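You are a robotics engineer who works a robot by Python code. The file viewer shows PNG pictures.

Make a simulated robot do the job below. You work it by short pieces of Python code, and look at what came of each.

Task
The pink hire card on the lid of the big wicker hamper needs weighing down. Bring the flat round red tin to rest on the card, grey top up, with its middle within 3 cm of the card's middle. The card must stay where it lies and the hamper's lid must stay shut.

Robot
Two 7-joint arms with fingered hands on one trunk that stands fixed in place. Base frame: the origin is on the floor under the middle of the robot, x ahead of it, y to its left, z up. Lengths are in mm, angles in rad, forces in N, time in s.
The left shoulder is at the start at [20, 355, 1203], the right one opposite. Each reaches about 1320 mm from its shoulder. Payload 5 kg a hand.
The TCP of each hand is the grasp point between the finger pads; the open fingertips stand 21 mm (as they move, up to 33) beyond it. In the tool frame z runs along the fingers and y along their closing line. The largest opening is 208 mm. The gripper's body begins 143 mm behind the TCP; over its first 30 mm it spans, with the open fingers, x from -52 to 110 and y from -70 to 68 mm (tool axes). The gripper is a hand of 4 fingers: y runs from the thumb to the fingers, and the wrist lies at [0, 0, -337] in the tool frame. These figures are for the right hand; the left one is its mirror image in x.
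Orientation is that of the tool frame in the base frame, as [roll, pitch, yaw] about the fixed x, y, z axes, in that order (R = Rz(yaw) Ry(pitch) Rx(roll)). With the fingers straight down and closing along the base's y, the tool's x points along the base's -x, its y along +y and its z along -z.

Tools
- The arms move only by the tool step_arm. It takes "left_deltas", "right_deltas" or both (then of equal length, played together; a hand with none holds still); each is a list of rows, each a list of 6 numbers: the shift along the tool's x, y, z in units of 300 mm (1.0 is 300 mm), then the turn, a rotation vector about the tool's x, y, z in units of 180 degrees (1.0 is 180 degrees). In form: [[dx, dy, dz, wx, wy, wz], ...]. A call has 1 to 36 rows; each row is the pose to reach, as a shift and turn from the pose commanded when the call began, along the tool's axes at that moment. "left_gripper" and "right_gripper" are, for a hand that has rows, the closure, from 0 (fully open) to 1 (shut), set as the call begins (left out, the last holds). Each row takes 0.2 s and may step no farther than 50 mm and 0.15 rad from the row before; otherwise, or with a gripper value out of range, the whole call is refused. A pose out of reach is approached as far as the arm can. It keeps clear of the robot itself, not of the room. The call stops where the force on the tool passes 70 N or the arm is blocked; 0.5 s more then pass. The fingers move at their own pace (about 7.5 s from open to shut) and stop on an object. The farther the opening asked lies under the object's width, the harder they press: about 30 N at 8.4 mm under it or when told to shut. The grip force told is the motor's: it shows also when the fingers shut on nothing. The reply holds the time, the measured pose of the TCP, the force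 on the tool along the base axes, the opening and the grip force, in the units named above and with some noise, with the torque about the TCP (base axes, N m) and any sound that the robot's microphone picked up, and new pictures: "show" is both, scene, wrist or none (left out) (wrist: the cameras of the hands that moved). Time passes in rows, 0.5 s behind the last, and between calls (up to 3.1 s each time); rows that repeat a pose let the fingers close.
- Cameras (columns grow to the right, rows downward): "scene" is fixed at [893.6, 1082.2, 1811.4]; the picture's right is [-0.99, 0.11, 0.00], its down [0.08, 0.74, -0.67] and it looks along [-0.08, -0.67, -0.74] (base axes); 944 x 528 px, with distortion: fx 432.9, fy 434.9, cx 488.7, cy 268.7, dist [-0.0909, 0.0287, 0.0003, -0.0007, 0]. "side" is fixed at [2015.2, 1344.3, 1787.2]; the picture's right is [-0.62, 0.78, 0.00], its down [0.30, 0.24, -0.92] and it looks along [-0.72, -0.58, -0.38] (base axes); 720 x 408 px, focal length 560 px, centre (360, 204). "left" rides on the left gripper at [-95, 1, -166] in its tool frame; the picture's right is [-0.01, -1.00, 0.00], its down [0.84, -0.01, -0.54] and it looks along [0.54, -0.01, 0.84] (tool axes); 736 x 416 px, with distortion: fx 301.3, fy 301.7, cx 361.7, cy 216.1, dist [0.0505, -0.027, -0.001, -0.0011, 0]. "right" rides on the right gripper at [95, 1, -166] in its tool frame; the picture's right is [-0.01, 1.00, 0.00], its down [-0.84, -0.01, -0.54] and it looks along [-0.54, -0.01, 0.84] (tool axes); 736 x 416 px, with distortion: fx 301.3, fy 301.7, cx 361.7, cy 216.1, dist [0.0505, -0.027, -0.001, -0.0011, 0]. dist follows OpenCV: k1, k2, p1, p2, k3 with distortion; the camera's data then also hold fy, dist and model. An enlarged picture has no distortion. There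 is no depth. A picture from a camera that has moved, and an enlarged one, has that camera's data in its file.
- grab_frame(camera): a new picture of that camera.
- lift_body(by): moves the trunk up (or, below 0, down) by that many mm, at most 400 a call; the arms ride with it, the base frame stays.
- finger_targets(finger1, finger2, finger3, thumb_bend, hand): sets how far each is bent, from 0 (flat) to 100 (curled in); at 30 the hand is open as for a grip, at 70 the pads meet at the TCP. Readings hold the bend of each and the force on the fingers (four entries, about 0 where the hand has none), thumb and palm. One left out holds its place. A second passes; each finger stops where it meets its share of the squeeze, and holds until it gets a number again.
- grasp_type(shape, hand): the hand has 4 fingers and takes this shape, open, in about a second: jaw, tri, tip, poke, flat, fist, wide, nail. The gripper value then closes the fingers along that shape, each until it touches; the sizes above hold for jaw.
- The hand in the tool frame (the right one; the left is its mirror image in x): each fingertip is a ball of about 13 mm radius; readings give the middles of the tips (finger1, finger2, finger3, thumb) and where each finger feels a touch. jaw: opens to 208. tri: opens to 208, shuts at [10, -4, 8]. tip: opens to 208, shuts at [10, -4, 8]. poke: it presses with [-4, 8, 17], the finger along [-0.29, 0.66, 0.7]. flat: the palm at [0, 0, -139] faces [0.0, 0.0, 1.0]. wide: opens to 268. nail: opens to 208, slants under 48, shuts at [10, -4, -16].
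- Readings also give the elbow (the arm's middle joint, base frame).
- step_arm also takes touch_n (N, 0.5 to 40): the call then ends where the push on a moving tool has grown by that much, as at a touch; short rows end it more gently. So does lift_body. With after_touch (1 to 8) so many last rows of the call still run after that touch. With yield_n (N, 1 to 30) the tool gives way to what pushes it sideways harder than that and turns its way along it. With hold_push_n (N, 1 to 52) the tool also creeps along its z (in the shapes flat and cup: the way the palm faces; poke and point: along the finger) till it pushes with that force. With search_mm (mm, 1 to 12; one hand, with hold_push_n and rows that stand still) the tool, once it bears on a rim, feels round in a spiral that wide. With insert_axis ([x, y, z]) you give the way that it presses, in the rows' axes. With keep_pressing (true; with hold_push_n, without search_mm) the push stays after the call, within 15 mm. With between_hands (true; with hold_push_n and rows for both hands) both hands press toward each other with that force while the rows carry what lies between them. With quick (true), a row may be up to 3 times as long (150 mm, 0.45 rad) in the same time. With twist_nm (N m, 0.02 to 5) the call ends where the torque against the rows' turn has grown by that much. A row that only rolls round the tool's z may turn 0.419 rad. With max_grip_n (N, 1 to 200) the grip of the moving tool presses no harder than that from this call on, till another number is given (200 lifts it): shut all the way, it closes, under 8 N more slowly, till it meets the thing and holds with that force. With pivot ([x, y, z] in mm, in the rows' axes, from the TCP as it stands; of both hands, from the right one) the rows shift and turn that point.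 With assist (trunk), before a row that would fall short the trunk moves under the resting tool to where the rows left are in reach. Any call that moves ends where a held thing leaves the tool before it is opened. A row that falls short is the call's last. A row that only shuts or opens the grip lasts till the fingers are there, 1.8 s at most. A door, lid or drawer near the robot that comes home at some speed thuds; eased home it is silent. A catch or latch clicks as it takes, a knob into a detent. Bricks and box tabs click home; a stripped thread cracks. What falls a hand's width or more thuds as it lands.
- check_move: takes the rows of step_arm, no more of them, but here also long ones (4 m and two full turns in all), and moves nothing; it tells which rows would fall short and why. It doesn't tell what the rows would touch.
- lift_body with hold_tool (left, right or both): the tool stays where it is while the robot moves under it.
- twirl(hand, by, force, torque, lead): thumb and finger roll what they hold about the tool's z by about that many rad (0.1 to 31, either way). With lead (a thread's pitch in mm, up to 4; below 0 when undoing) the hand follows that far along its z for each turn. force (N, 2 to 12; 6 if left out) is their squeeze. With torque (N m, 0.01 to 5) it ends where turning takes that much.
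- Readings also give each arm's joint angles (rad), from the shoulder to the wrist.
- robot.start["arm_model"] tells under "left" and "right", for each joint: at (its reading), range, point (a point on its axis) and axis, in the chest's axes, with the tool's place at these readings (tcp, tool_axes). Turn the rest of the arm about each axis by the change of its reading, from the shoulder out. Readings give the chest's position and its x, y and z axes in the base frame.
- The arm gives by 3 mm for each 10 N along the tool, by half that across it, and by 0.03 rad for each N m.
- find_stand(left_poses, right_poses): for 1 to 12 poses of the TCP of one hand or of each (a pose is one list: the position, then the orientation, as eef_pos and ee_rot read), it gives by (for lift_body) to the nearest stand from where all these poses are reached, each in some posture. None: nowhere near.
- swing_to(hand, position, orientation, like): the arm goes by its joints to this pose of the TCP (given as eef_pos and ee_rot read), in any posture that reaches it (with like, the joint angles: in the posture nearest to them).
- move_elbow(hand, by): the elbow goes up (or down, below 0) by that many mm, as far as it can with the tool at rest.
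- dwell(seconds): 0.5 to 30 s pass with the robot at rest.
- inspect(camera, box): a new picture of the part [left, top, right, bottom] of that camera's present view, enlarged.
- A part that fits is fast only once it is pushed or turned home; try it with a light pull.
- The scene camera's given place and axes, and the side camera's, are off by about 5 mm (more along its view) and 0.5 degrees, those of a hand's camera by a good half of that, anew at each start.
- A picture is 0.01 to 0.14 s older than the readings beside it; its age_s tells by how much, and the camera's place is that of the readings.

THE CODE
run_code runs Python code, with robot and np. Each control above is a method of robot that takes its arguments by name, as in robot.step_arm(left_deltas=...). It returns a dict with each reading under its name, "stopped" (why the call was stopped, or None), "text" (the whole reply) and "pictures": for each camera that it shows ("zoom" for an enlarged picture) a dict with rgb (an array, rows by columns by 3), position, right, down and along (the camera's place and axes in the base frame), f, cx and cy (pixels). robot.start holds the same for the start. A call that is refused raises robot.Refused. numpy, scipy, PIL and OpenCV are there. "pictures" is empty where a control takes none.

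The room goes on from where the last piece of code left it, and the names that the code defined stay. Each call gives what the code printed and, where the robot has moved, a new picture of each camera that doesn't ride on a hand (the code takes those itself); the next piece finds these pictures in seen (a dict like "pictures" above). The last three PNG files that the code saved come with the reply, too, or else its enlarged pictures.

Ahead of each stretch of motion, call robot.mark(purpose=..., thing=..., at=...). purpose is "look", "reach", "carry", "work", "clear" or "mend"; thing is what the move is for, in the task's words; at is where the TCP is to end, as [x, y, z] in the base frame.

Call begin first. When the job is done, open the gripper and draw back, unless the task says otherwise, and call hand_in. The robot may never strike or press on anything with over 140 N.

Request:
begin()

```text
The code runs in /workdir/runs/start0.
time: 0.0
left_eef_pos: [615.8, 574.3, 1304.6]
left_ee_rot: [3.141, 0.0, -2.699]
left_wrist_force: [-0.1, 0.2, 0.0]
left_moment: [0.02, -0.02, 0.01]
left_grip_width: 207.9
left_grasp_force: 0.0
left_shape: jaw
left_bend: [30.0, 30.0, 30.0, 30.0]
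left_finger forces: [0.0, 0.1, 0.0, 0.1, 0.1, 0.0]
left_fingertips: [[-28.3, 116.2, 8.3], [28.7, 117.7, 8.5], [28.0, -116.1, 7.7], [-30.0, -117.9, 7.7]]
left_joint angles: [-0.286, 2.41, 0.475, 1.489, -0.778, 1.67, -0.84]
left_elbow: [161.7, 681.3, 1567.9]
right_eef_pos: [570.9, 0.1, 1311.8]
right_ee_rot: [3.141, 0.0, -2.701]
right_wrist_force: [0.8, -0.7, -0.4]
right_moment: [0.03, -0.02, 0.04]
right_grip_width: 207.8
right_grasp_force: 0.0
right_shape: jaw
right_bend: [30.0, 30.0, 30.0, 30.0]
right_finger forces: [0.0, 0.0, 0.0, 0.0, 0.0, 0.1]
right_fingertips: [[28.8, 115.8, 9.3], [-29.0, 115.8, 8.7], [-29.2, -116.0, 9.6], [28.9, -117.0, 7.4]]
right_joint angles: [2.382, 0.201, -1.759, 1.417, -0.787, 1.691, 2.32]
right_elbow: [374.1, -420.6, 1564.4]
trunk travel left (down, up): [-580.0, 41.0]
chest position: [0.8, 0.2, 1202.3]
chest axes: [[1.0, 0.0, -0.0006], [0.0, 1.0, 0.0], [0.0006, 0.0, 1.0]]
at 0 s; pictures: scene, side
```

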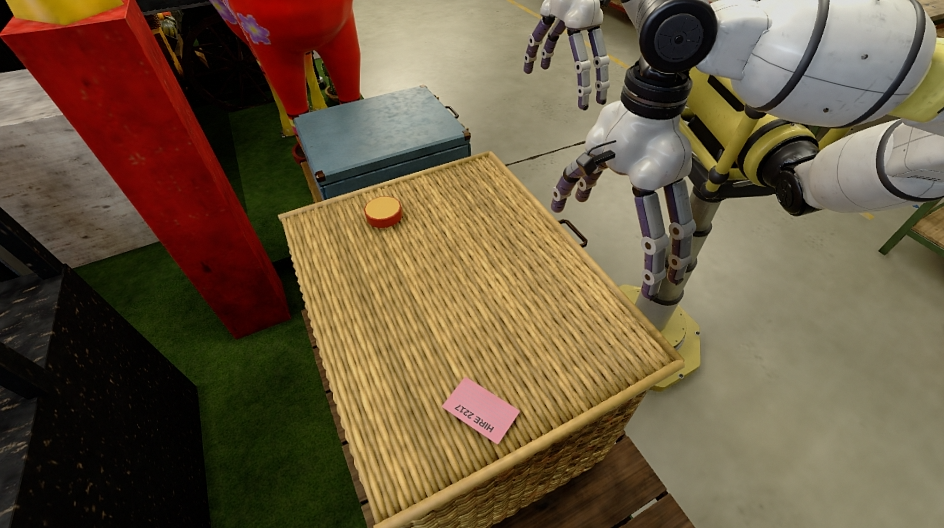

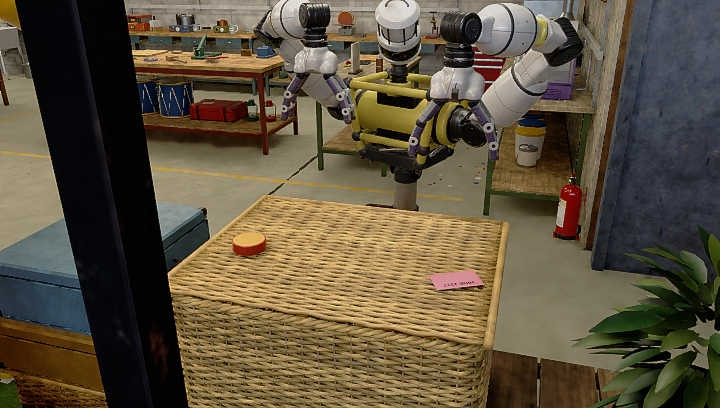

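```python
from PIL import Image
import cv2
print(robot.start.keys())
print({k:(v if k!='rgb' else v.shape) for k,v in robot.start['pictures']['scene'].items()})
z1=robot.inspect(camera='scene',box=[343,182,423,242])['pictures']['zoom']
z2=robot.inspect(camera='side',box=[215,220,285,270])['pictures']['zoom']
print({k:(v if k!='rgb' else v.shape) for k,v in z1.items()})
print({k:(v if k!='rgb' else v.shape) for k,v in z2.items()})
Image.fromarray(z1['rgb']).save('z1.png');Image.fromarray(z2['rgb']).save('z2.png')
print(robot.start['arm_model'])
```

```text
dict_keys(['stopped', 'text', 'time', 'left_eef_pos', 'left_ee_rot', 'left_wrist_force', 'left_moment', 'left_grip_width', 'left_grasp_force', 'left_shape', 'left_bend', 'left_finger forces', 'left_fingertips', 'left_joint angles', 'left_elbow', 'right_eef_pos', 'right_ee_rot', 'right_wrist_force', 'right_moment', 'right_grip_width', 'right_grasp_force', 'right_shape', 'right_bend', 'right_finger forces', 'right_fingertips', 'right_joint angles', 'right_elbow', 'trunk travel left (down, up)', 'chest position', 'chest axes', 'pictures', 'arm_model'])
{'position': array([ 893.6, 1082.2, 1811.4]), 'right': array([-0.9936,  0.113 ,  0.    ]), 'down': array([ 0.0837,  0.7363, -0.6714]), 'along': array([-0.0758, -0.6671, -0.7411]), 'f': 432.9, 'cx': 488.7, 'cy': 268.7, 'fy': 434.9, 'dist': array([-0.0909,  0.0287,  0.0003, -0.0007,  0.    ]), 'model': 'radial', 'age_s': 0.051, 'rgb': (528, 944, 3)}
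{'position': array([ 893.6, 1082.2, 1811.4]), 'right': array([-0.9936,  0.113 ,  0.    ]), 'down': array([ 0.0837,  0.7363, -0.6714]), 'along': array([-0.0758, -0.6671, -0.7411]), 'f': 3720.6, 'cx': 1389.3, 'cy': 751.9, 'age_s': 0.051, 'rgb': (523, 944, 3)}
{'position': array([2015.2, 1344.3, 1787.2]), 'right': array([-0.6248,  0.7808,  0.    ]), 'down': array([ 0.2997,  0.2398, -0.9234]), 'along': array([-0.721 , -0.5769, -0.3838]), 'f': 4573.6, 'cx': 1257.6, 'cy': -130.6, 'age_s': 0.06, 'rgb': (408, 720, 3)}
{'left': {'at': [-0.28588, 2.4103, 0.47456, 1.48911, -0.77894, 1.67011, -0.83933], 'range': [[-1.15192, 2.96706], [-0.40143, 2.56563], [-2.56563, 2.56563], [0.03491, 2.51327], [-2.86234, 2.86234], [-2.00713, 2.00713], [-3.00197, 3.00197]], 'point': [[20.0, 268.6, 0.0], [20.0, 355.3, 0.0], [52.1, 457.4, 109.2], [161.9, 683.0, 365.4], [310.4, 666.0, 406.8], [615.4, 575.0, 438.8], [615.4, 575.0, 383.8]], 'axis': [[0.0, -1.0, 0.0], [0.9594, 0.0, -0.2821], [-0.2099, -0.6679, -0.7141], [0.2708, 0.662, -0.6988], [-0.9534, 0.2845, -0.1], [0.2859, 0.9582, 0.0002], [-0.0009, 0.0, 1.0]], 'slides': [False, False, False, False, False, False, False], 'tcp': [615.7, 575.0, 101.6], 'tool_axes': [[-0.9041, -0.4272, -0.0008], [-0.4272, 0.9041, -0.0004], [0.0009, 0.0, -1.0]]}, 'right': {'at': [2.38307, 0.20036, -1.75912, 1.41791, -0.78749, 1.69122, 2.31919], 'range': [[-1.15192, 2.96706], [-0.40143, 2.56563], [-2.56563, 2.56563], [0.03491, 2.51327], [-2.86234, 2.86234], [-2.00713, 2.00713], [-3.00197, 3.00197]], 'point': [[20.0, -268.6, 0.0], [20.0, -355.3, 0.0], [123.1, -385.7, 108.8], [373.6, -421.0, 363.0], [452.5, -295.1, 407.3], [570.8, -0.4, 446.1], [570.9, -0.4, 391.1]], 'axis': [[0.0, -1.0, 0.0], [0.7258, 0.0, -0.6879], [0.6741, -0.1991, 0.7113], [-0.6874, 0.1835, 0.7028], [0.3699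, 0.9211, 0.1213], [-0.9279, 0.3727, -0.0009], [0.0012, 0.0007, -1.0]], 'slides': [False, False, False, False, False, False, False], 'tcp': [571.2, -0.2, 108.9], 'tool_axes': [[-0.9046, -0.4263, -0.0014], [-0.4263, 0.9046, 0.0001], [0.0012, 0.0007, -1.0]]}}
at 0 s; pictures: z1.png, z2.png
```

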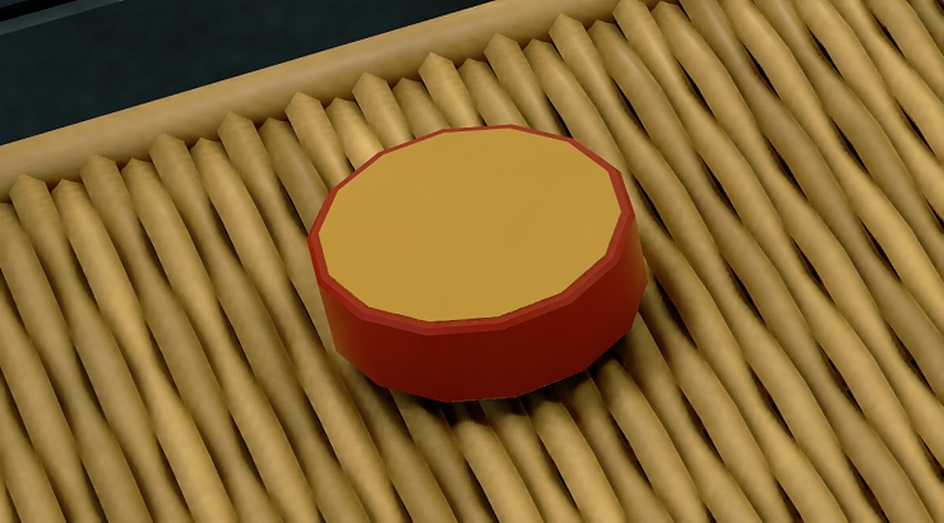

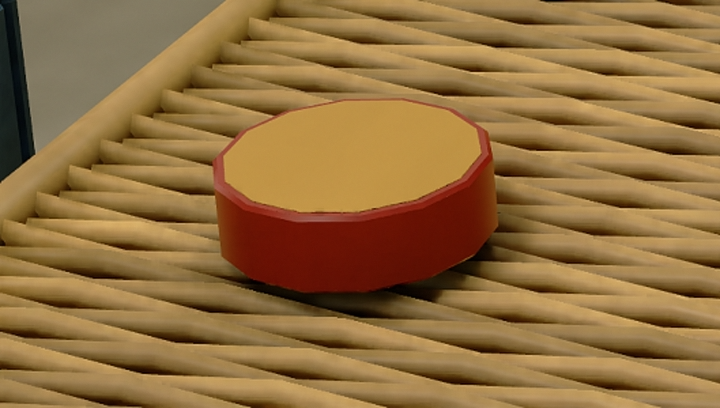

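```python
def ray(c,u,v):
    if 'dist' in c and c.get('dist') is not None:
        K=np.array([[c['f'],0,c['cx']],[0,c.get('fy',c['f']),c['cy']],[0,0,1]])
        x,y=cv2.undistortPoints(np.array([[[u,v]]],float),K,np.array(c['dist']))[0,0]
    else:
        x,y=(u-c['cx'])/c['f'],(v-c['cy'])/c['f']
    d=np.array(c['right'])*x+np.array(c['down'])*y+np.array(c['along'])
    return np.array(c['position'],float),d/np.linalg.norm(d)
def tri(*rs):
    A=np.zeros((3,3));b=np.zeros(3)
    for p,d in rs:
        M=np.eye(3)-np.outer(d,d);A+=M;b+=M@p
    X=np.linalg.solve(A,b)
    return X,[float(np.linalg.norm(np.cross(X-p,d))) for p,d in rs]
def onz(c,u,v,z):
    p,d=ray(c,u,v);return p+d*(z-p[2])/d[2]
def proj(c,P):
    P=np.atleast_2d(P)-c['position']
    Q=np.stack([P@c['right'],P@c['down'],P@c['along']],1)
    K=np.array([[c['f'],0,c['cx']],[0,c.get('fy',c['f']),c['cy']],[0,0,1]])
    d=np.array(c.get('dist',np.zeros(5)))
    return cv2.projectPoints(Q,np.zeros(3),np.zeros(3),K,d)[0][:,0]
np.set_printoptions(precision=3,suppress=True)
print(tri(ray(z1,470,224),ray(z2,352,157)))
z3=robot.inspect(camera='scene',box=[425,365,540,455])['pictures']['zoom']
z4=robot.inspect(camera='side',box=[420,255,495,305])['pictures']['zoom']
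Image.fromarray(z3['rgb']).save('z3.png');Image.fromarray(z4['rgb']).save('z4.png')
S=robot.start['pictures']['scene'];D=robot.start['pictures']['side']
for a,b in [((281,216),(168,277)),((491,153),(265,196)),((682,364),(507,223))]:
    print(tri(ray(S,*a),ray(D,*b)))
```

```text
(array([1072.887,  173.241, 1070.741]), [5.028766168996143, 5.028766168996238])
(array([1342.908,  171.092, 1066.925]), [6.026675304589303, 6.026675304589143])
(array([ 749.732, -113.404, 1031.676]), [2.305416183146312, 2.3054161831461686])
(array([ 455.492,  695.547, 1046.954]), [0.2922109633451995, 0.29221096334511865])
at 0 s; pictures: z3.png, z4.png
```

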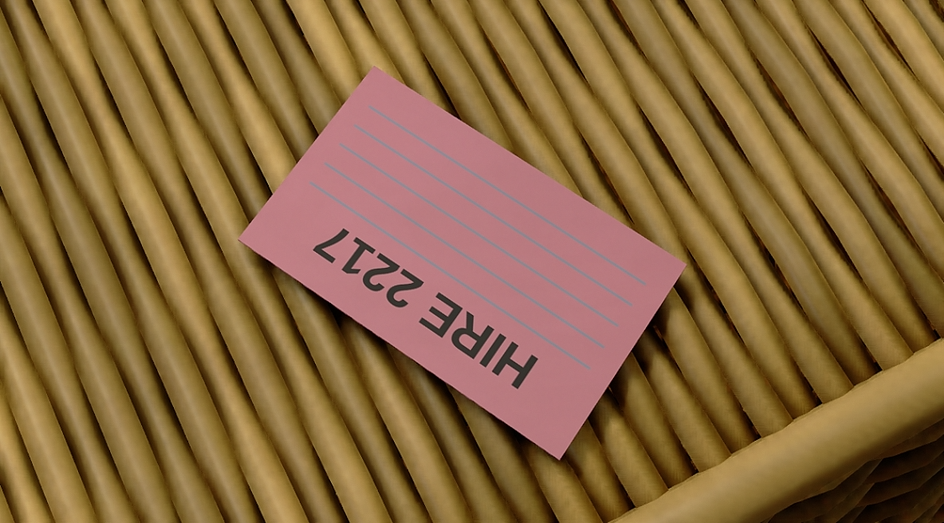

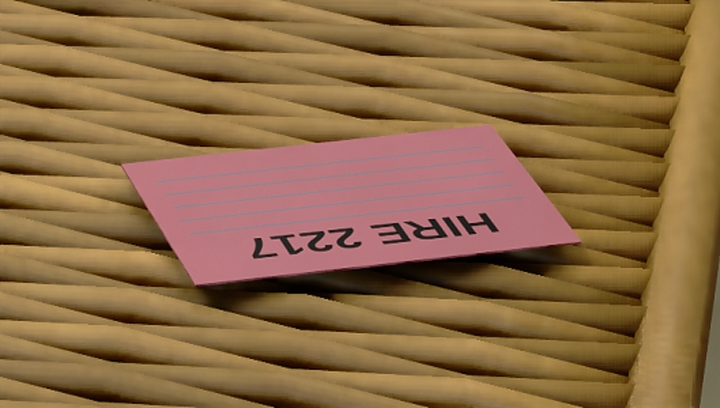

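```python
cs=[]
for a,b in [((375,66),(122,164)),((686,266),(491,124)),((560,460),(581,242)),((239,239),(196,285))]:
    X,e=tri(ray(z3,*a),ray(z4,*b));cs.append(X);print(X,e)
cs=np.array(cs);print(cs.mean(0),[np.linalg.norm(cs[i]-cs[i-1]) for i in range(4)])
for z,l,r in [(z1,(308,240),(635,210)),(z2,(213,165),(493,155))]:
    print(np.linalg.norm(onz(z,*l,1070)-onz(z,*r,1070)))
L0=robot.grab_frame(camera='left')['pictures']['left'];R0=robot.grab_frame(camera='right')['pictures']['right']
Image.fromarray(L0['rgb']).save('l.png');Image.fromarray(R0['rgb']).save('r.png')
for c in (L0,R0):print({k:(v if k!='rgb' else v.shape) for k,v in c.items()})
```

```text
[ 891.869  673.546 1046.944] [3.027115928867498, 3.027115928867626]
[ 797.619  756.409 1048.935] [2.6177617908567217, 2.6177617908567368]
[ 845.727  813.041 1047.918] [3.067033685668008, 3.0670336856676785]
[ 940.637  730.734 1046.626] [3.3946159021291376, 3.394615902129111]
[ 868.963  743.433 1047.606] [np.float64(75.15892460891372), np.float64(125.51120525392618), np.float64(74.31428850425819), np.float64(125.63531120458086)]
99.53033821159073
98.09936314027684
{'position': array([ 699.4,  617.6, 1469.2]), 'right': array([ 0.44 , -0.898,  0.001]), 'down': array([-0.757, -0.37 ,  0.539]), 'along': array([-0.484, -0.237, -0.842]), 'f': 301.3, 'cx': 361.7, 'cy': 216.1, 'fy': 301.7, 'dist': array([ 0.051, -0.027, -0.001, -0.001,  0.   ]), 'model': 'radial', 'age_s': 0.015, 'rgb': (416, 736, 3)}
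{'position': array([ 484.6,  -41.2, 1475.8]), 'right': array([-0.413,  0.911,  0.001]), 'down': array([0.767, 0.347, 0.539]), 'along': array([ 0.49 ,  0.224, -0.842]), 'f': 301.3, 'cx': 361.7, 'cy': 216.1, 'fy': 301.7, 'dist': array([ 0.051, -0.027, -0.001, -0.001,  0.   ]), 'model': 'radial', 'age_s': 0.049, 'rgb': (416, 736, 3)}
at 0 s; pictures: l.png, r.png
```

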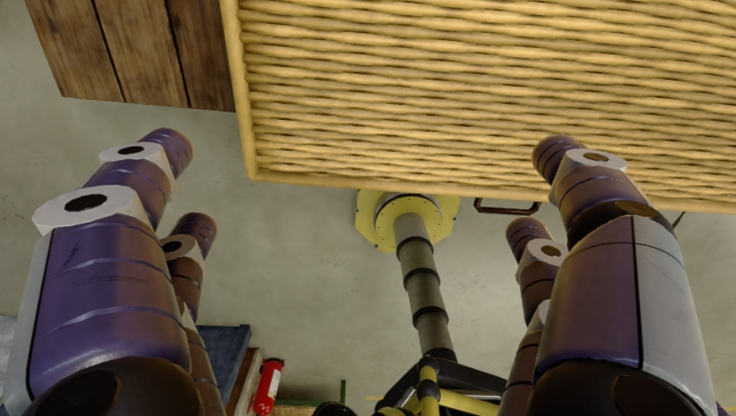

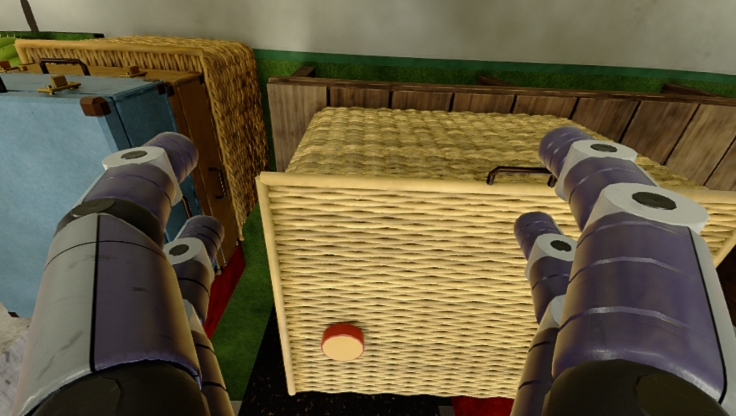

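```python
from scipy.spatial.transform import Rotation as Rot
z5=robot.inspect(camera='right',box=[303,312,383,372])['pictures']['zoom']
Image.fromarray(z5['rgb']).save('z5.png')
def frame(zdir,ydir):
    z=np.array(zdir,float);z/=np.linalg.norm(z);y=np.array(ydir,float);y-=z*(y@z);y/=np.linalg.norm(y)
    return np.stack([np.cross(y,z),y,z],1)
def rpy(R):return Rot.from_matrix(R).as_euler('xyz')
def pose(p,R):return [float(v) for v in list(p)+list(rpy(R))]
T=np.array([1073,173,1066.])
for hand,sh in (('left',[20,355]),('right',[20,-355])):
    h=np.array([*(T[:2]-sh),0]);h/=np.linalg.norm(h);s=np.cross([0,0,1],h)
    for t in (0,10,15,20,25,30,35,40,45,50):
        a=np.radians(t);out=[]
        for sg in (1,-1):
            R=frame(h*np.sin(a)+np.array([0,0,-np.cos(a)]),sg*s)
            r=robot.find_stand(**{hand+'_poses':[pose(T,R)]})
            out.append(r.get('by'))
        print(hand,t,out)
print(r)
```

```text
left 0 [None, None]
left 10 [None, None]
left 15 [None, None]
left 20 [None, None]
left 25 [None, None]
left 30 [0.0, 0.0]
left 35 [0.0, 0.0]
left 40 [0.0, 0.0]
left 45 [0.0, 0.0]
left 50 [0.0, 0.0]
right 0 [None, None]
right 10 [None, None]
right 15 [None, None]
right 20 [None, None]
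right 25 [None, None]
right 30 [None, None]
right 35 [None, None]
right 40 [None, None]
right 45 [None, None]
right 50 [0.0, 0.0]
{'stopped': None, 'text': 'by: 0.0', 'by': 0.0, 'pictures': {}}
at 0 s; pictures: scene, side, z5.png
```

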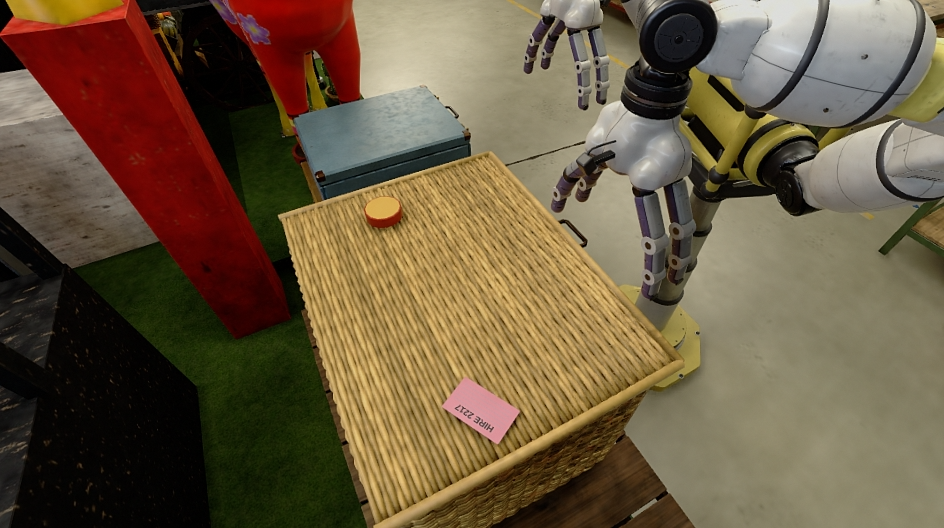

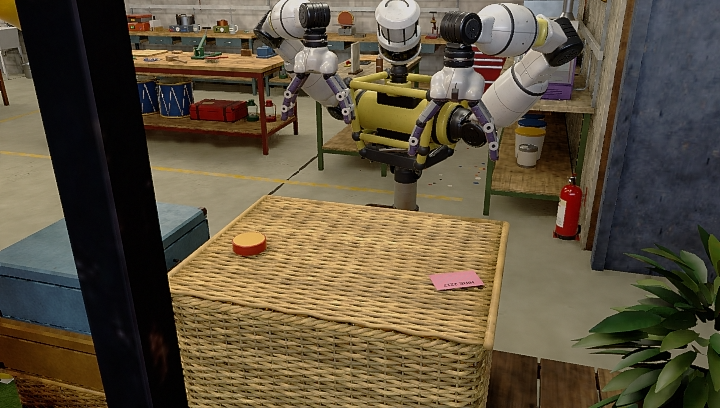

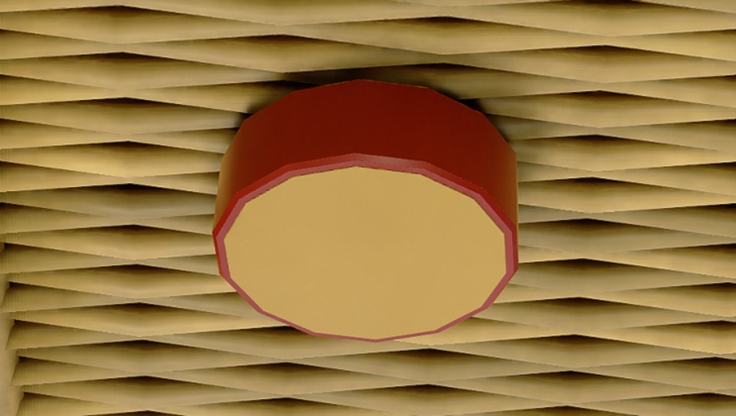

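```python
from scipy.optimize import least_squares
from scipy import ndimage as ndi
def tin_masks(c):
    im=c['rgb'].astype(float);r,g,b=im[...,0],im[...,1],im[...,2]
    red=(r>1.75*g)&(r>35)
    red=ndi.binary_opening(red,iterations=1)
    lab,n=ndi.label(ndi.binary_dilation(red,iterations=6));k=np.argmax(ndi.sum(red,lab,range(1,n+1)))+1
    red&=lab==k
    pts=np.argwhere(red)[:,::-1].astype(np.int32)
    return cv2.convexHull(pts)[:,0].astype(float)
angs=np.linspace(0,2*np.pi,48,endpoint=False);dirs=np.stack([np.cos(angs),np.sin(angs)],1)
th=np.linspace(0,2*np.pi,90,endpoint=False)
def cyl(x,y,zt,r,h):
    a=np.stack([x+r*np.cos(th),y+r*np.sin(th),np.full_like(th,zt)],1);b=a.copy();b[:,2]-=h
    return np.vstack([a,b])
cams=[z1,z2,z5];H=[tin_masks(c) for c in cams]
for c,h,n in zip(cams,H,'abc'):
    im=c['rgb'].copy();cv2.polylines(im,[h.astype(np.int32)],True,(0,255,0),1);Image.fromarray(im).save(n+'.png')
rs=[]
for c,h in zip(cams,H):
    f=lambda p:(proj(c,cyl(p[0],p[1],1078,p[2],p[3]))@dirs.T).max(0)-(h@dirs.T).max(0)
    s=least_squares(f,[1073,173,48,33],loss='soft_l1');print(s.x,np.abs(s.fun).mean())
    d=np.array([*s.x[:2],1078])-c['position'];rs.append((c['position'],d/np.linalg.norm(d)))
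print(tri(*rs),tri(rs[0],rs[2]),tri(rs[1],rs[2]))
```

```text
[1069.383  178.97    53.414   37.672] 6.400495258971486
[1098.862  208.094   57.918   13.575] 3.3002767226209415
[1041.416  166.263   46.585   34.335] 3.8655146130097897
(array([1070.223,  172.48 , 1061.596]), [8.766692269452106, 5.217564274284793, 4.963984100087128]) (array([1067.402,  171.979, 1066.219]), [6.123801406947267, 6.123801406947188]) (array([1071.956,  176.491, 1057.201]), [1.2455292339461745, 1.2455292339461934])
at 0 s; pictures: a.png, b.png, c.png
```

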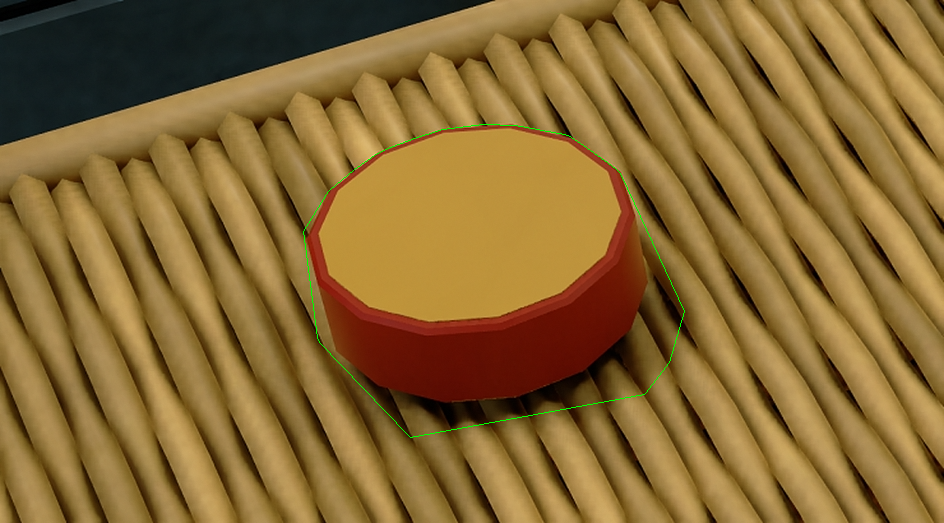

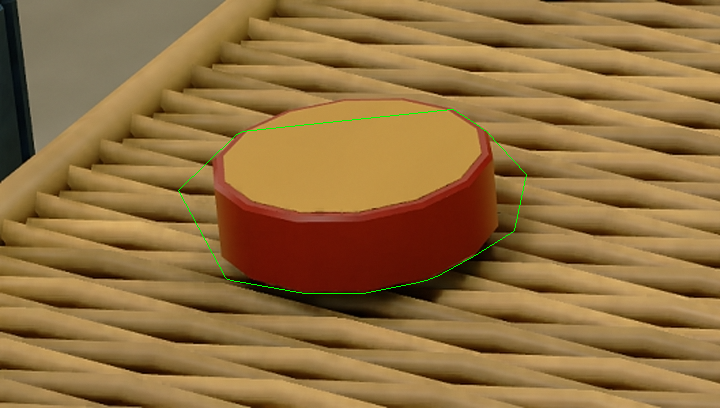

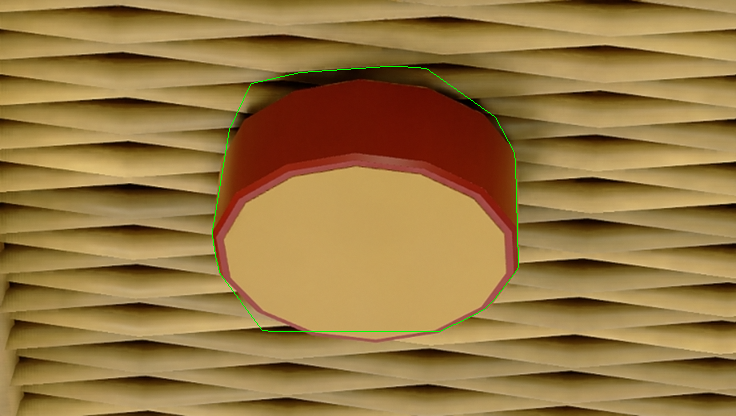

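```python
v1=[(319,235),(337,191),(382,154),(445,132),(510,127),(569,141),(608,171),(621,211),(605,256),(561,295),(498,318),(428,321),(367,307),(328,276)]
v5=[(358,166),(421,175),(474,199),(505,233),(507,272),(483,305),(437,329),(378,339),(316,331),(263,309),(230,277),(224,239),(246,203),(295,176)]
v2=[(223,157),(244,133),(288,114),(344,101),(400,99),(447,109),(476,128),(481,152),(461,178),(416,199),(358,211),(300,212),(252,202),(224,181)]
rs=[]
for c,v in ((z1,v1),(z2,v2),(z5,v5)):
    P=np.array([onz(c,*u,1070) for u in v]);m=P.mean(0);print(m,np.linalg.norm(P-m,axis=1))
    d=m-c['position'];rs.append((c['position'],d/np.linalg.norm(d)))
print(tri(*rs),tri(rs[0],rs[1]),tri(rs[0],rs[2]),tri(rs[1],rs[2]))
# height: near rim top & bottom
def height(c,top,bot,zt=1070):
    P=onz(c,*top,zt);p,d=ray(c,*bot);X,e=tri((P,np.array([0,0,1.])),(p,d));return zt-X[2],P
print(height(z5,(358,160),(360,79)),height(z1,(427,327),(447,402)),height(z2,(298,217),(302,293)))
print(np.linalg.norm(onz(z5,213,235,1068)-onz(z5,519,268,1068)))
# lid corners in hand cams
for nm,rr in (('nearR',[ray(S,491,153),ray(D,265,196),ray(R0,262,179)]),('nearL',[ray(S,680,364),ray(D,506,223),ray(L0,249,177)]),('farR',[ray(S,281,216),ray(R0,291,393)])):
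    print(nm,tri(*rr))
```

```text
[1074.756  163.73  1070.   ] [45.908 46.567 47.184 47.007 47.198 46.878 46.342 46.115 46.623 47.411
 47.14  46.077 46.463 46.472]
[1075.225  179.853 1070.   ] [45.251 45.316 44.232 45.588 46.923 46.744 46.277 45.77  45.865 45.36
 45.391 45.956 46.46  45.925]
[1052.85   171.817 1070.   ] [44.562 43.915 44.137 44.789 44.852 44.85  44.783 44.901 44.178 44.55
 45.231 45.143 44.989 44.761]
(array([1069.215,  172.315, 1067.028]), [9.05002375091731, 1.4875895409405158, 8.099862441069115]) (array([1072.778,  173.017, 1071.365]), [4.826858105768875, 4.826858105768683]) (array([1068.44 ,  172.155, 1068.329]), [8.526542255918205, 8.526542255918187]) (array([1066.293,  173.664, 1063.233]), [3.454496863940576, 3.4544968639406908])
(np.float64(29.200816632388523), array([1010.142,  151.172, 1070.   ])) (np.float64(30.435102896005674), array([1085.11 ,  211.374, 1070.   ])) (np.float64(29.45067538013882), array([1119.242,  202.895, 1070.   ]))
97.41315384883778
nearR (array([ 750.115, -104.612, 1033.601]), [5.5157384457658605, 4.5881147938224025, 7.840487397427243])
nearL (array([ 446.8  ,  687.24 , 1039.471]), [7.776473344215778, 2.319999803128191, 6.088124645297002])
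farR (array([1356.69 ,  135.726, 1035.57 ]), [9.475052961892303, 9.475052961892162])
at 0 s; pictures: none, as the robot has not moved
```

```python
AM=robot.start['arm_model']
def fk(hand,q,chest=np.array([0.8,0.2,1202.3])):
    m=AM[hand];R=np.eye(3);t=np.zeros(3);pts=[]
    for i in range(7):
        a=np.array(m['axis'][i]);a=a/np.linalg.norm(a);p=np.array(m['point'][i]);pts.append(R@p+t+chest)
        Ri=Rot.from_rotvec(a*(q[i]-m['at'][i])).as_matrix();t=R@(p-Ri@p)+t;R=R@Ri
    return R@np.array(m['tcp'])+t+chest,R@np.array(m['tool_axes']).T,np.array(pts)
for e in (0.035,0.1,0.2,0.3,0.4,0.5,0.6,0.8):
    q=list(AM['left']['at']);q[3]=e;p,R,pts=fk('left',q);print(e,np.linalg.norm(pts[5]-pts[1]))
C=np.array([866,740,1078.])
h=np.array([*(C[:2]-[20,355]),0]);h/=np.linalg.norm(h);s=np.cross([0,0,1],h)
for t in (0,2,4,6,8,10,12):
    a=np.radians(t);R=frame(h*np.sin(a)+np.array([0,0,-np.cos(a)]),s)
    print(t,robot.find_stand(left_poses=[pose(C,R)])['by'])
def cur(r,hand):return np.array(r[hand+'_eef_pos'],float),Rot.from_euler('xyz',r[hand+'_ee_rot']).as_matrix()
def row(p0,R0_,p,R):return [float(v) for v in list(R0_.T@(p-p0)/300)+list(Rot.from_matrix(R0_.T@R).as_rotvec()/np.pi)]
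pl,Rl=cur(robot.start,'left');pr,Rr=cur(robot.start,'right')
for t in (0,3,6,9):
    a=np.radians(t);R=frame(h*np.sin(a)+np.array([0,0,-np.cos(a)]),s)
    print(t,robot.check_move(left_deltas=[row(pl,Rl,C,R)])['text'])
Tc=np.array([1069,172,1054.])
hr=np.array([*(Tc[:2]-[20,-355]),0]);hr/=np.linalg.norm(hr);sr=np.cross([0,0,1],hr)
for t in (42,45,48,50,53,56):
    a=np.radians(t);R=frame(hr*np.sin(a)+np.array([0,0,-np.cos(a)]),sr)
    p=Tc-R@np.array([29,0,20])
    print(t,p,np.linalg.norm(p-337*R[:,2]-[20,-355,1203]),robot.check_move(right_deltas=[row(pr,Rr,p,R)])['text'])
```

```text
0.035 981.1743666286484
0.1 982.5176960169769
0.2 982.5611282653385
0.3 980.1525422965994
0.4 975.297986990799
0.5 968.0096548579827
0.6 958.3058532149806
0.8 931.7553716753459
0 None
2 None
4 0.0
6 0.0
8 0.0
10 0.0
12 0.0
0 every row is in reach
left fingertips at the last pose, as now bent (base frame): [[845.0, 859.0, 1069.0], [792.0, 835.0, 1069.0], [888.0, 622.0, 1069.0], [941.0, 646.0, 1069.0]]
3 every row is in reach
left fingertips at the last pose, as now bent (base frame): [[845.0, 859.0, 1071.0], [792.0, 835.0, 1068.0], [889.0, 622.0, 1068.0], [942.0, 646.0, 1071.0]]
6 every row is in reach
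left fingertips at the last pose, as now bent (base frame): [[845.0, 859.0, 1072.0], [793.0, 835.0, 1066.0], [889.0, 622.0, 1066.0], [942.0, 646.0, 1073.0]]
9 every row is in reach
left fingertips at the last pose, as now bent (base frame): [[845.0, 859.0, 1074.0], [793.0, 835.0, 1065.0], [890.0, 622.0, 1065.0], [942.0, 646.0, 1074.0]]
42 [1076.299  175.667 1088.268] 966.187378478863 every row is in reach
right fingertips at the last pose, as now bent (base frame): [[1011.0, 272.0, 1062.0], [1050.0, 291.0, 1101.0], [1154.0, 84.0, 1101.0], [1115.0, 63.0, 1063.0]]
45 [1074.687  174.857 1088.648] 950.1256339338854 every row is in reach
right fingertips at the last pose, as now bent (base frame): [[1011.0, 272.0, 1062.0], [1047.0, 290.0, 1103.0], [1151.0, 83.0, 1103.0], [1115.0, 63.0, 1062.0]]
48 [1073.059  174.039 1088.934] 934.7057772416441 every row is in reach
right fingertips at the last pose, as now bent (base frame): [[1010.0, 272.0, 1061.0], [1045.0, 289.0, 1104.0], [1149.0, 82.0, 1104.0], [1114.0, 63.0, 1062.0]]
50 [1071.967  173.49  1089.071] 924.8197651661501 every row is in reach
right fingertips at the last pose, as now bent (base frame): [[1010.0, 272.0, 1061.0], [1044.0, 288.0, 1105.0], [1148.0, 81.0, 1105.0], [1114.0, 63.0, 1062.0]]
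53 [1070.322  172.664 1089.197] 910.6379848462427 every row is in reach
right fingertips at the last pose, as now bent (base frame): [[1010.0, 271.0, 1060.0], [1041.0, 287.0, 1107.0], [1145.0, 80.0, 1107.0], [1114.0, 63.0, 1061.0]]
56 [1068.675  171.837 1089.226] 897.3006054367622 every row is in reach
right fingertips at the last pose, as now bent (base frame): [[1010.0, 271.0, 1060.0], [1039.0, 286.0, 1108.0], [1143.0, 78.0, 1108.0], [1113.0, 63.0, 1061.0]]
at 0 s; pictures: scene, side
```

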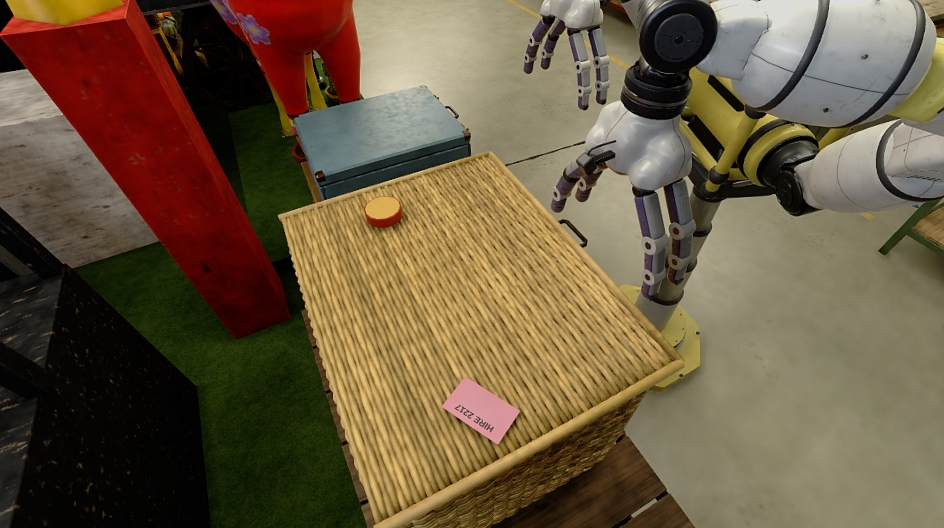

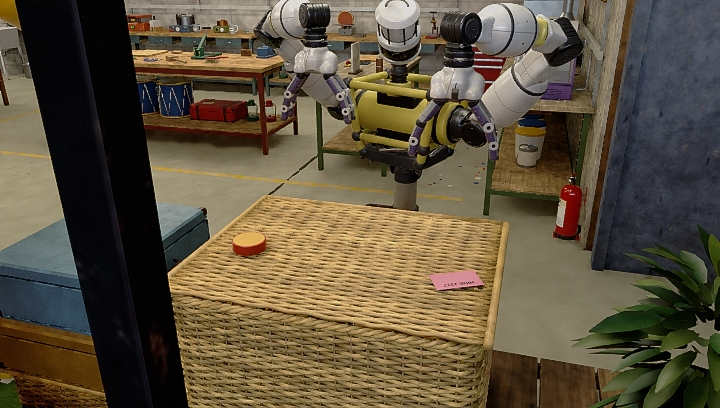

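```python
tilt=np.radians(46)
Rg=frame(hr*np.sin(tilt)+np.array([0,0,-np.cos(tilt)]),sr);pg=Tc-Rg@np.array([29,0,20])
def handover(P,head,elev,spin):
    # n: grey face normal; the right hand's closing line is 'up' turned by spin about n
    he,el=np.radians(head),np.radians(elev)
    n=np.array([np.cos(he)*np.cos(el),np.sin(he)*np.cos(el),np.sin(el)])
    up=np.array([0,0,1.]);up=up-n*(up@n);up/=np.linalg.norm(up)
    y=Rot.from_rotvec(n*np.radians(spin)).apply(up)
    F=frame(n,y)
    RR=F@Rot.from_rotvec([0,-tilt,0]).as_matrix()
    RL=frame(-n,F[:,0])
    return P-RR@np.array([29,0,20]),RR,P+n*22,RL,n
def ik(hand,p,R,q0,w=0.02):
    rg=np.array(AM[hand]['range'])
    def f(q):
        a,B,_=fk(hand,q);return np.r_[(a-p)/100,Rot.from_matrix(B.T@R).as_rotvec()*3,w*(q-q0)]
    s=least_squares(f,np.clip(q0,rg[:,0]+1e-3,rg[:,1]-1e-3),bounds=(rg[:,0],rg[:,1]));return s.x,np.abs(s.fun[:6]).max()
Rc=frame([0,0,-1],[-1,0.15,0])
for P,head,elev,spin in [((800,300,1300),85,20,0),((800,300,1300),80,30,0),((780,330,1330),80,35,0),((800,250,1280),85,10,0)]:
    a,RR,b,RL,n=handover(np.array(P,float),head,elev,spin)
    print(P,head,elev,spin,'zR',RR[:,2],'wristR',a-337*RR[:,2],'wristL',b-337*RL[:,2],'rotR',np.degrees(Rot.from_matrix(Rg.T@RR).magnitude()),'rotL',np.degrees(Rot.from_matrix(Rl.T@RL).magnitude()))
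    rr=[row(pr,Rr,pg,Rg),row(pr,Rr,pg+[-40,-20,80],Rg),row(pr,Rr,a,RR),row(pr,Rr,a,RR),row(pr,Rr,a,RR)]
    ll=[row(pl,Rl,pl,Rl),row(pl,Rl,pl,Rl),row(pl,Rl,b+n*120,RL),row(pl,Rl,b+n*50,RL),row(pl,Rl,b,RL)]
    print(robot.check_move(left_deltas=ll,right_deltas=rr)['text'])
```

```text
(800, 300, 1300) 85 20 0 zR [0.773 0.588 0.238] wristR [ 542.222   68.948 1208.047] wristL [ 829.402  636.066 1422.785] rotR 113.018226130324 rotL 89.4324119245869
every row is in reach
left fingertips at the last pose, as now bent (base frame): [[685.0, 334.0, 1277.0], [683.0, 314.0, 1331.0], [917.0, 293.0, 1332.0], [918.0, 313.0, 1277.0]]
right fingertips at the last pose, as now bent (base frame): [[789.0, 254.0, 1406.0], [825.0, 211.0, 1392.0], [832.0, 290.0, 1174.0], [795.0, 332.0, 1187.0]]
(800, 300, 1300) 80 30 0 zR [0.813 0.468 0.347] wristR [ 526.505  111.798 1165.573] wristL [ 853.988  606.18  1479.5  ] rotR 123.33194927308213 rotL 79.40820342651742
left hand would fall short: row 3 (row 3: joint 2, 6 at its end (1 is at the shoulder); short by 106.0 mm and 0.541 rad; another posture of the arm reaches the last pose; with assist the robot looks for a place from which the rows are in reach)
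left fingertips at the last pose, as now bent (base frame): [[689.0, 347.0, 1281.0], [684.0, 319.0, 1332.0], [914.0, 278.0, 1332.0], [920.0, 306.0, 1281.0]]
right fingertips at the last pose, as now bent (base frame): [[782.0, 237.0, 1396.0], [815.0, 195.0, 1375.0], [835.0, 309.0, 1174.0], [801.0, 352.0, 1194.0]]
(780, 330, 1330) 80 35 0 zR [0.807 0.435 0.398] wristR [ 508.693  154.209 1175.792] wristL [ 831.066  619.608 1535.914] rotR 128.0088229514167 rotL 76.00133713697214
left hand would fall short: row 3 (row 3: joint 2, 6 at its end (1 is at the shoulder); short by 110.0 mm and 0.593 rad; another posture of the arm reaches the last pose; with assist the robot looks for a place from which the rows are in reach)
left fingertips at the last pose, as now bent (base frame): [[670.0, 379.0, 1314.0], [664.0, 346.0, 1361.0], [894.0, 305.0, 1361.0], [900.0, 338.0, 1314.0]]
right fingertips at the last pose, as now bent (base frame): [[760.0, 259.0, 1420.0], [794.0, 219.0, 1396.0], [817.0, 350.0, 1206.0], [783.0, 390.0, 1229.0]]
(800, 250, 1280) 85 10 0 zR [0.776 0.619 0.121] wristR [ 541.165    6.864 1233.314] wristL [ 830.814  602.201 1342.34 ] rotR 103.60292021208426 rotL 96.70976324852398
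every row is in reach
left fingertips at the last pose, as now bent (base frame): [[685.0, 279.0, 1253.0], [684.0, 269.0, 1310.0], [917.0, 249.0, 1311.0], [918.0, 259.0, 1253.0]]
right fingertips at the last pose, as now bent (base frame): [[790.0, 223.0, 1393.0], [827.0, 178.0, 1385.0], [830.0, 218.0, 1157.0], [793.0, 262.0, 1163.0]]
at 0 s; pictures: scene, side
```

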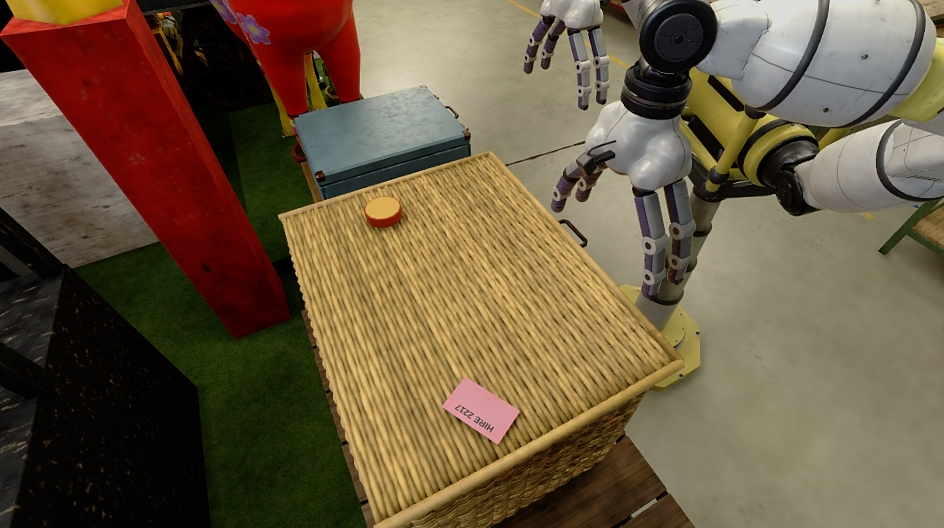

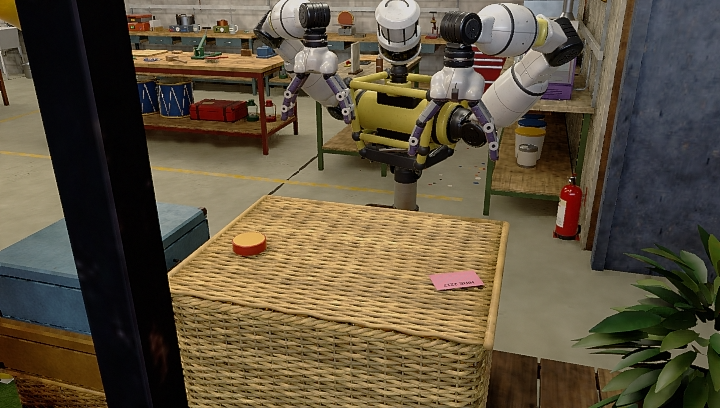

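```python
def interp(pa,Ra,pb,Rb,u):
    return pa+(pb-pa)*u,Ra@Rot.from_rotvec(Rot.from_matrix(Ra.T@Rb).as_rotvec()*u).as_matrix()
def track(hand,q,ps):
    out=[];q=np.array(q)
    for (a,A),(b,B) in zip(ps[:-1],ps[1:]):
        for u in np.linspace(0,1,7)[1:]:q,e=ik(hand,*interp(a,A,b,B,u),q)
        out.append((q.round(2),round(e,3)))
    return out
for P,head,elev,spin in [((800,300,1280),95,20,0),((820,300,1280),100,20,0),((800,280,1280),100,25,0),((800,280,1260),105,15,0)]:
    a,RR,b,RL,n=handover(np.array(P,float),head,elev,spin)
    Rc=frame([0,0,-1],RL[:,1])
    print(P,head,elev,spin,'zR',RR[:,2],'wristR',a-337*RR[:,2],'wristL',b-337*RL[:,2],'rotR',np.degrees(Rot.from_matrix(Rg.T@RR).magnitude()),'rotL',np.degrees(Rot.from_matrix(Rl.T@RL).magnitude()))
    RP=[(pg,Rg),(pg+[-40,-20,80],Rg),(a,RR),(a,RR),(a,RR),(a,RR),(a,RR),(a,RR)]
    LP=[(pl,Rl),(pl,Rl),(b+n*110,RL),(b+n*50,RL),(b,RL),(b+n*80,RL),(C+[-10,-10,50],Rc),(C,Rc)]
    print(robot.check_move(left_deltas=[row(pl,Rl,*x) for x in LP],right_deltas=[row(pr,Rr,*x) for x in RP])['text'].split('\n')[0])
    print(track('left',robot.start['left_joint angles'],LP[1:]));print(track('right',robot.start['right_joint angles'],[(pr,Rr)]+RP[:3]))
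```

```text
(800, 300, 1280) 95 20 0 zR [0.66  0.713 0.238] wristR [ 586.26    27.695 1188.047] wristL [ 770.598  636.066 1402.785] rotR 111.42481781573039 rotL 95.4978958722006
every row is in reach
[(array([-0.76,  2.31,  0.57,  1.13,  0.26,  1.46, -0.01]), np.float64(0.0)), (array([-0.76,  2.34,  0.58,  1.23,  0.27,  1.34, -0.03]), np.float64(0.0)), (array([-0.77,  2.36,  0.6 ,  1.3 ,  0.29,  1.25, -0.04]), np.float64(0.0)), (array([-0.76,  2.32,  0.58,  1.18,  0.27,  1.4 , -0.02]), np.float64(0.0)), (array([-0.97,  2.57,  0.51,  0.65, -0.73,  1.6 , -0.1 ]), np.float64(0.0)), (array([-1.03,  2.55,  0.51,  0.65, -0.73,  1.55, -0.11]), np.float64(0.0))]
[(array([ 1.86, -0.15, -1.97,  0.71, -1.38,  0.77,  2.05]), np.float64(0.0)), (array([ 2.  , -0.06, -1.96,  0.9 , -1.38,  0.81,  2.13]), np.float64(0.0)), (array([ 2.1 ,  0.06, -2.2 ,  1.76, -0.42, -0.99,  2.87]), np.float64(0.0))]
(820, 300, 1280) 100 20 0 zR [0.595 0.768 0.238] wristR [ 630.807   10.103 1188.047] wristL [ 761.42   632.225 1402.785] rotR 110.84576592455136 rotL 98.7158416658839
every row is in reach
[(array([-0.71,  2.29,  0.55,  1.2 ,  0.25,  1.34,  0.02]), np.float64(0.0)), (array([-0.73,  2.32,  0.57,  1.28,  0.27,  1.23,  0.  ]), np.float64(0.0)), (array([-0.75,  2.35,  0.59,  1.34,  0.29,  1.15, -0.01]), np.float64(0.0)), (array([-0.72,  2.3 ,  0.56,  1.25,  0.26,  1.29,  0.01]), np.float64(0.0)), (array([-0.97,  2.57,  0.51,  0.65, -0.73,  1.6 , -0.01]), np.float64(0.0)), (array([-1.03,  2.55,  0.51,  0.65, -0.73,  1.55, -0.02]), np.float64(0.0))]
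[(array([ 1.86, -0.15, -1.97,  0.71, -1.38,  0.77,  2.05]), np.float64(0.0)), (array([ 2.  , -0.06, -1.96,  0.9 , -1.38,  0.81,  2.13]), np.float64(0.0)), (array([ 1.97,  0.15, -2.09,  1.68, -0.6 , -0.81,  2.87]), np.float64(0.0))]
(800, 280, 1280) 100 25 0 zR [0.599 0.745 0.294] wristR [ 609.248   -1.058 1166.377] wristL [ 743.501  600.421 1431.72 ] rotR 115.76984350591279 rotL 95.7709512462747
every row is in reach
[(array([-0.62,  2.31,  0.51,  1.28,  0.19,  1.3 ,  0.08]), np.float64(0.0)), (array([-0.64,  2.34,  0.53,  1.35,  0.21,  1.19,  0.06]), np.float64(0.0)), (array([-0.68,  2.38,  0.56,  1.4 ,  0.23,  1.11,  0.05]), np.float64(0.0)), (array([-0.63,  2.33,  0.52,  1.32,  0.2 ,  1.25,  0.07]), np.float64(0.0)), (array([-0.97,  2.57,  0.51,  0.65, -0.73,  1.6 , -0.01]), np.float64(0.0)), (array([-1.03,  2.55,  0.51,  0.65, -0.73,  1.55, -0.02]), np.float64(0.0))]
[(array([ 1.86, -0.15, -1.97,  0.71, -1.38,  0.77,  2.05]), np.float64(0.0)), (array([ 2.  , -0.06, -1.96,  0.9 , -1.38,  0.81,  2.13]), np.float64(0.0)), (array([ 1.9 ,  0.2 , -2.03,  1.75, -0.63, -0.88,  2.84]), np.float64(0.0))]
(800, 280, 1260) 105 15 0 zR [0.521 0.834 0.18 ] wristR [ 638.618  -32.096 1190.415] wristL [ 710.25   614.952 1352.916] rotR 105.4552135066282 rotL 104.933511873827
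every row is in reach
[(array([-0.61,  2.15,  0.5 ,  1.48,  0.26,  1.11, -0.02]), np.float64(0.0)), (array([-0.66,  2.2 ,  0.54,  1.52,  0.3 ,  1.01, -0.05]), np.float64(0.0)), (array([-0.71,  2.25,  0.58,  1.55,  0.34,  0.94, -0.08]), np.float64(0.0)), (array([-0.64,  2.17,  0.52,  1.5 ,  0.28,  1.06, -0.03]), np.float64(0.0)), (array([-0.97,  2.57,  0.51,  0.65, -0.73,  1.6 ,  0.07]), np.float64(0.0)), (array([-1.03,  2.55,  0.51,  0.65, -0.73,  1.55,  0.06]), np.float64(0.0))]
[(array([ 1.86, -0.15, -1.97,  0.71, -1.38,  0.77,  2.05]), np.float64(0.0)), (array([ 2.  , -0.06, -1.96,  0.9 , -1.38,  0.81,  2.13]), np.float64(0.0)), (array([ 1.91,  0.26, -2.01,  1.72, -0.73, -0.64,  2.82]), np.float64(0.0))]
at 0 s; pictures: scene, side
```

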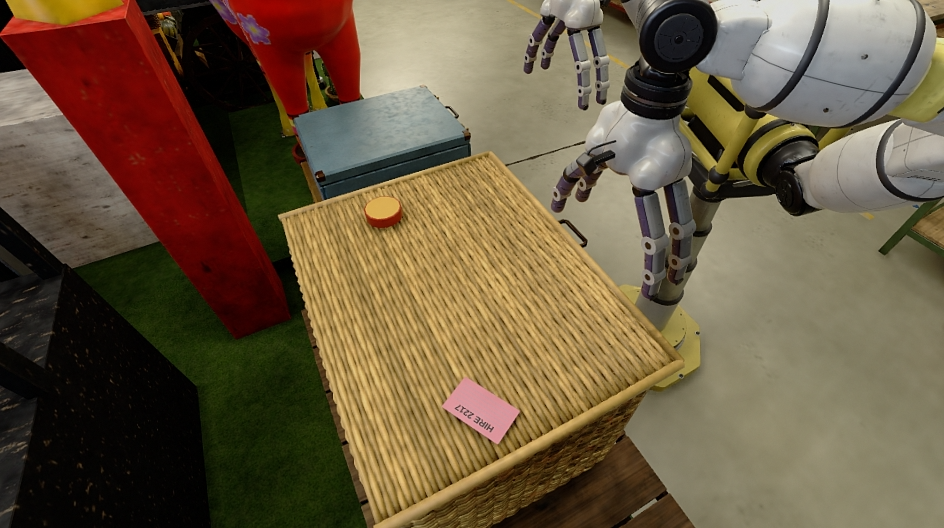

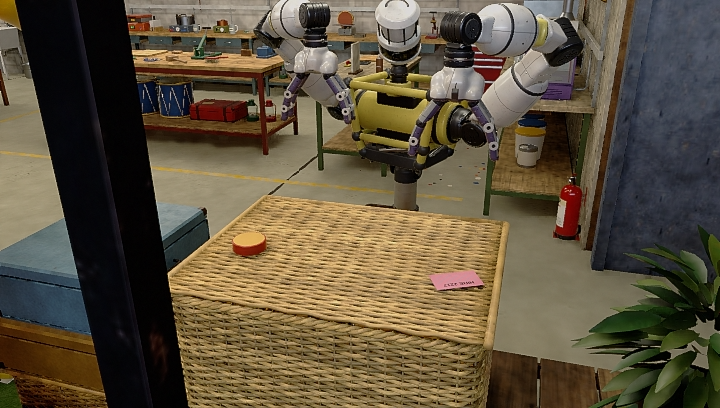

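```python
CMD={'left':(pl.copy(),Rl.copy()),'right':(pr.copy(),Rr.copy())}
def ease(n):
    u=np.arange(1,n+1)/n;return 0.5-0.5*np.cos(np.pi*u)
def bez(pts,u):
    pts=[np.array(p,float) for p in pts]
    while len(pts)>1:pts=[a+(b-a)*u for a,b in zip(pts[:-1],pts[1:])]
    return pts[0]
def path(hand,p,R,n,via=(),rot=lambda u:u):
    p0,Q=CMD[hand]
    return [(bez([p0,*via,p],u),interp(p0,Q,p,R,rot(u))[1]) for u in ease(n)]
def steps(hand,ps):
    a=[CMD[hand]]+ps
    return max(np.linalg.norm(x[0]-y[0]) for x,y in zip(a[:-1],a[1:])),max(Rot.from_matrix(x[1].T@y[1]).magnitude() for x,y in zip(a[:-1],a[1:]))
def rows(hand,ps):return [row(*CMD[hand],*x) for x in ps]
def go(paths,**kw):
    global last
    r=robot.step_arm(**{h+'_deltas':rows(h,ps) for h,ps in paths.items()},**kw)
    for h,ps in paths.items():CMD[h]=ps[-1] if not r['stopped'] else cur(r,h)
    last=r;print(r['text']);return r
pre=pg-Rg[:,2]*95+np.array([0,0,10])
ps=path('right',pre,Rg,20,via=[pre-Rg[:,2]*190])
print(steps('right',ps),robot.check_move(right_deltas=rows('right',ps))['text'])
robot.mark(purpose='reach',thing='flat round red tin',at=[float(v) for v in pg])
r=go({'right':ps},right_gripper=0.33,show='wrist')
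R1=r['pictures']['right'];Image.fromarray(R1['rgb']).save('r.png')
print(CMD['right'][0],rpy(CMD['right'][1]))
```

```text
(np.float64(39.99732506892954), 0.06282494955578513) every row is in reach
right fingertips at the last pose, as now bent (base frame): [[950.0, 241.0, 1137.0], [986.0, 259.0, 1179.0], [1090.0, 52.0, 1179.0], [1053.0, 33.0, 1138.0]]
time: 4.5
left_eef_pos: [615.9, 573.8, 1304.8]
left_ee_rot: [3.141, 0.0, -2.699]
left_wrist_force: [0.7, -0.1, -0.2]
left_moment: [0.07, 0.02, 0.0]
left_grip_width: 207.9
left_grasp_force: 0.1
left_shape: jaw
left_bend: [30.0, 30.0, 30.0, 30.0]
left_finger forces: [0.1, 0.1, 0.0, 0.0, 0.1, 0.0]
left_fingertips: [[-28.3, 116.2, 8.3], [28.7, 117.7, 8.5], [28.0, -116.1, 7.7], [-30.0, -117.9, 7.7]]
left_joint angles: [-0.286, 2.41, 0.475, 1.491, -0.778, 1.669, -0.84]
left_elbow: [161.7, 681.3, 1567.9]
right_eef_pos: [1014.2, 142.7, 1164.0]
right_ee_rot: [3.141, 0.805, -2.676]
right_wrist_force: [0.1, -1.4, -0.1]
right_moment: [0.11, 0.0, 0.11]
right_grip_width: 136.4
right_grasp_force: 0.1
right_shape: jaw
right_bend: [43.0, 43.0, 43.0, 44.0]
right_finger forces: [0.1, 0.0, 0.0, 0.0, 0.0, 0.0]
right_fingertips: [[29.2, 83.1, 8.9], [-29.2, 82.2, 9.3], [-29.2, -81.6, 8.3], [29.7, -82.9, 8.7]]
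right_joint angles: [2.019, -0.003, -1.963, 1.023, -1.436, 0.799, 2.217]
right_elbow: [487.2, -318.6, 1409.9]
right joints allow a turn about the tool's z of: [0.873, -5.236]
trunk travel left (down, up): [-580.0, 41.0]
chest position: [0.9, -0.2, 1202.8]
chest axes: [[1.0, -0.0001, -0.0006], [0.0001, 1.0, 0.0004], [0.0006, -0.0004, 1.0]]
[1013.081  143.907 1164.747] [-3.142  0.803 -2.676]
at 4 s; pictures: scene, side, r.png
```

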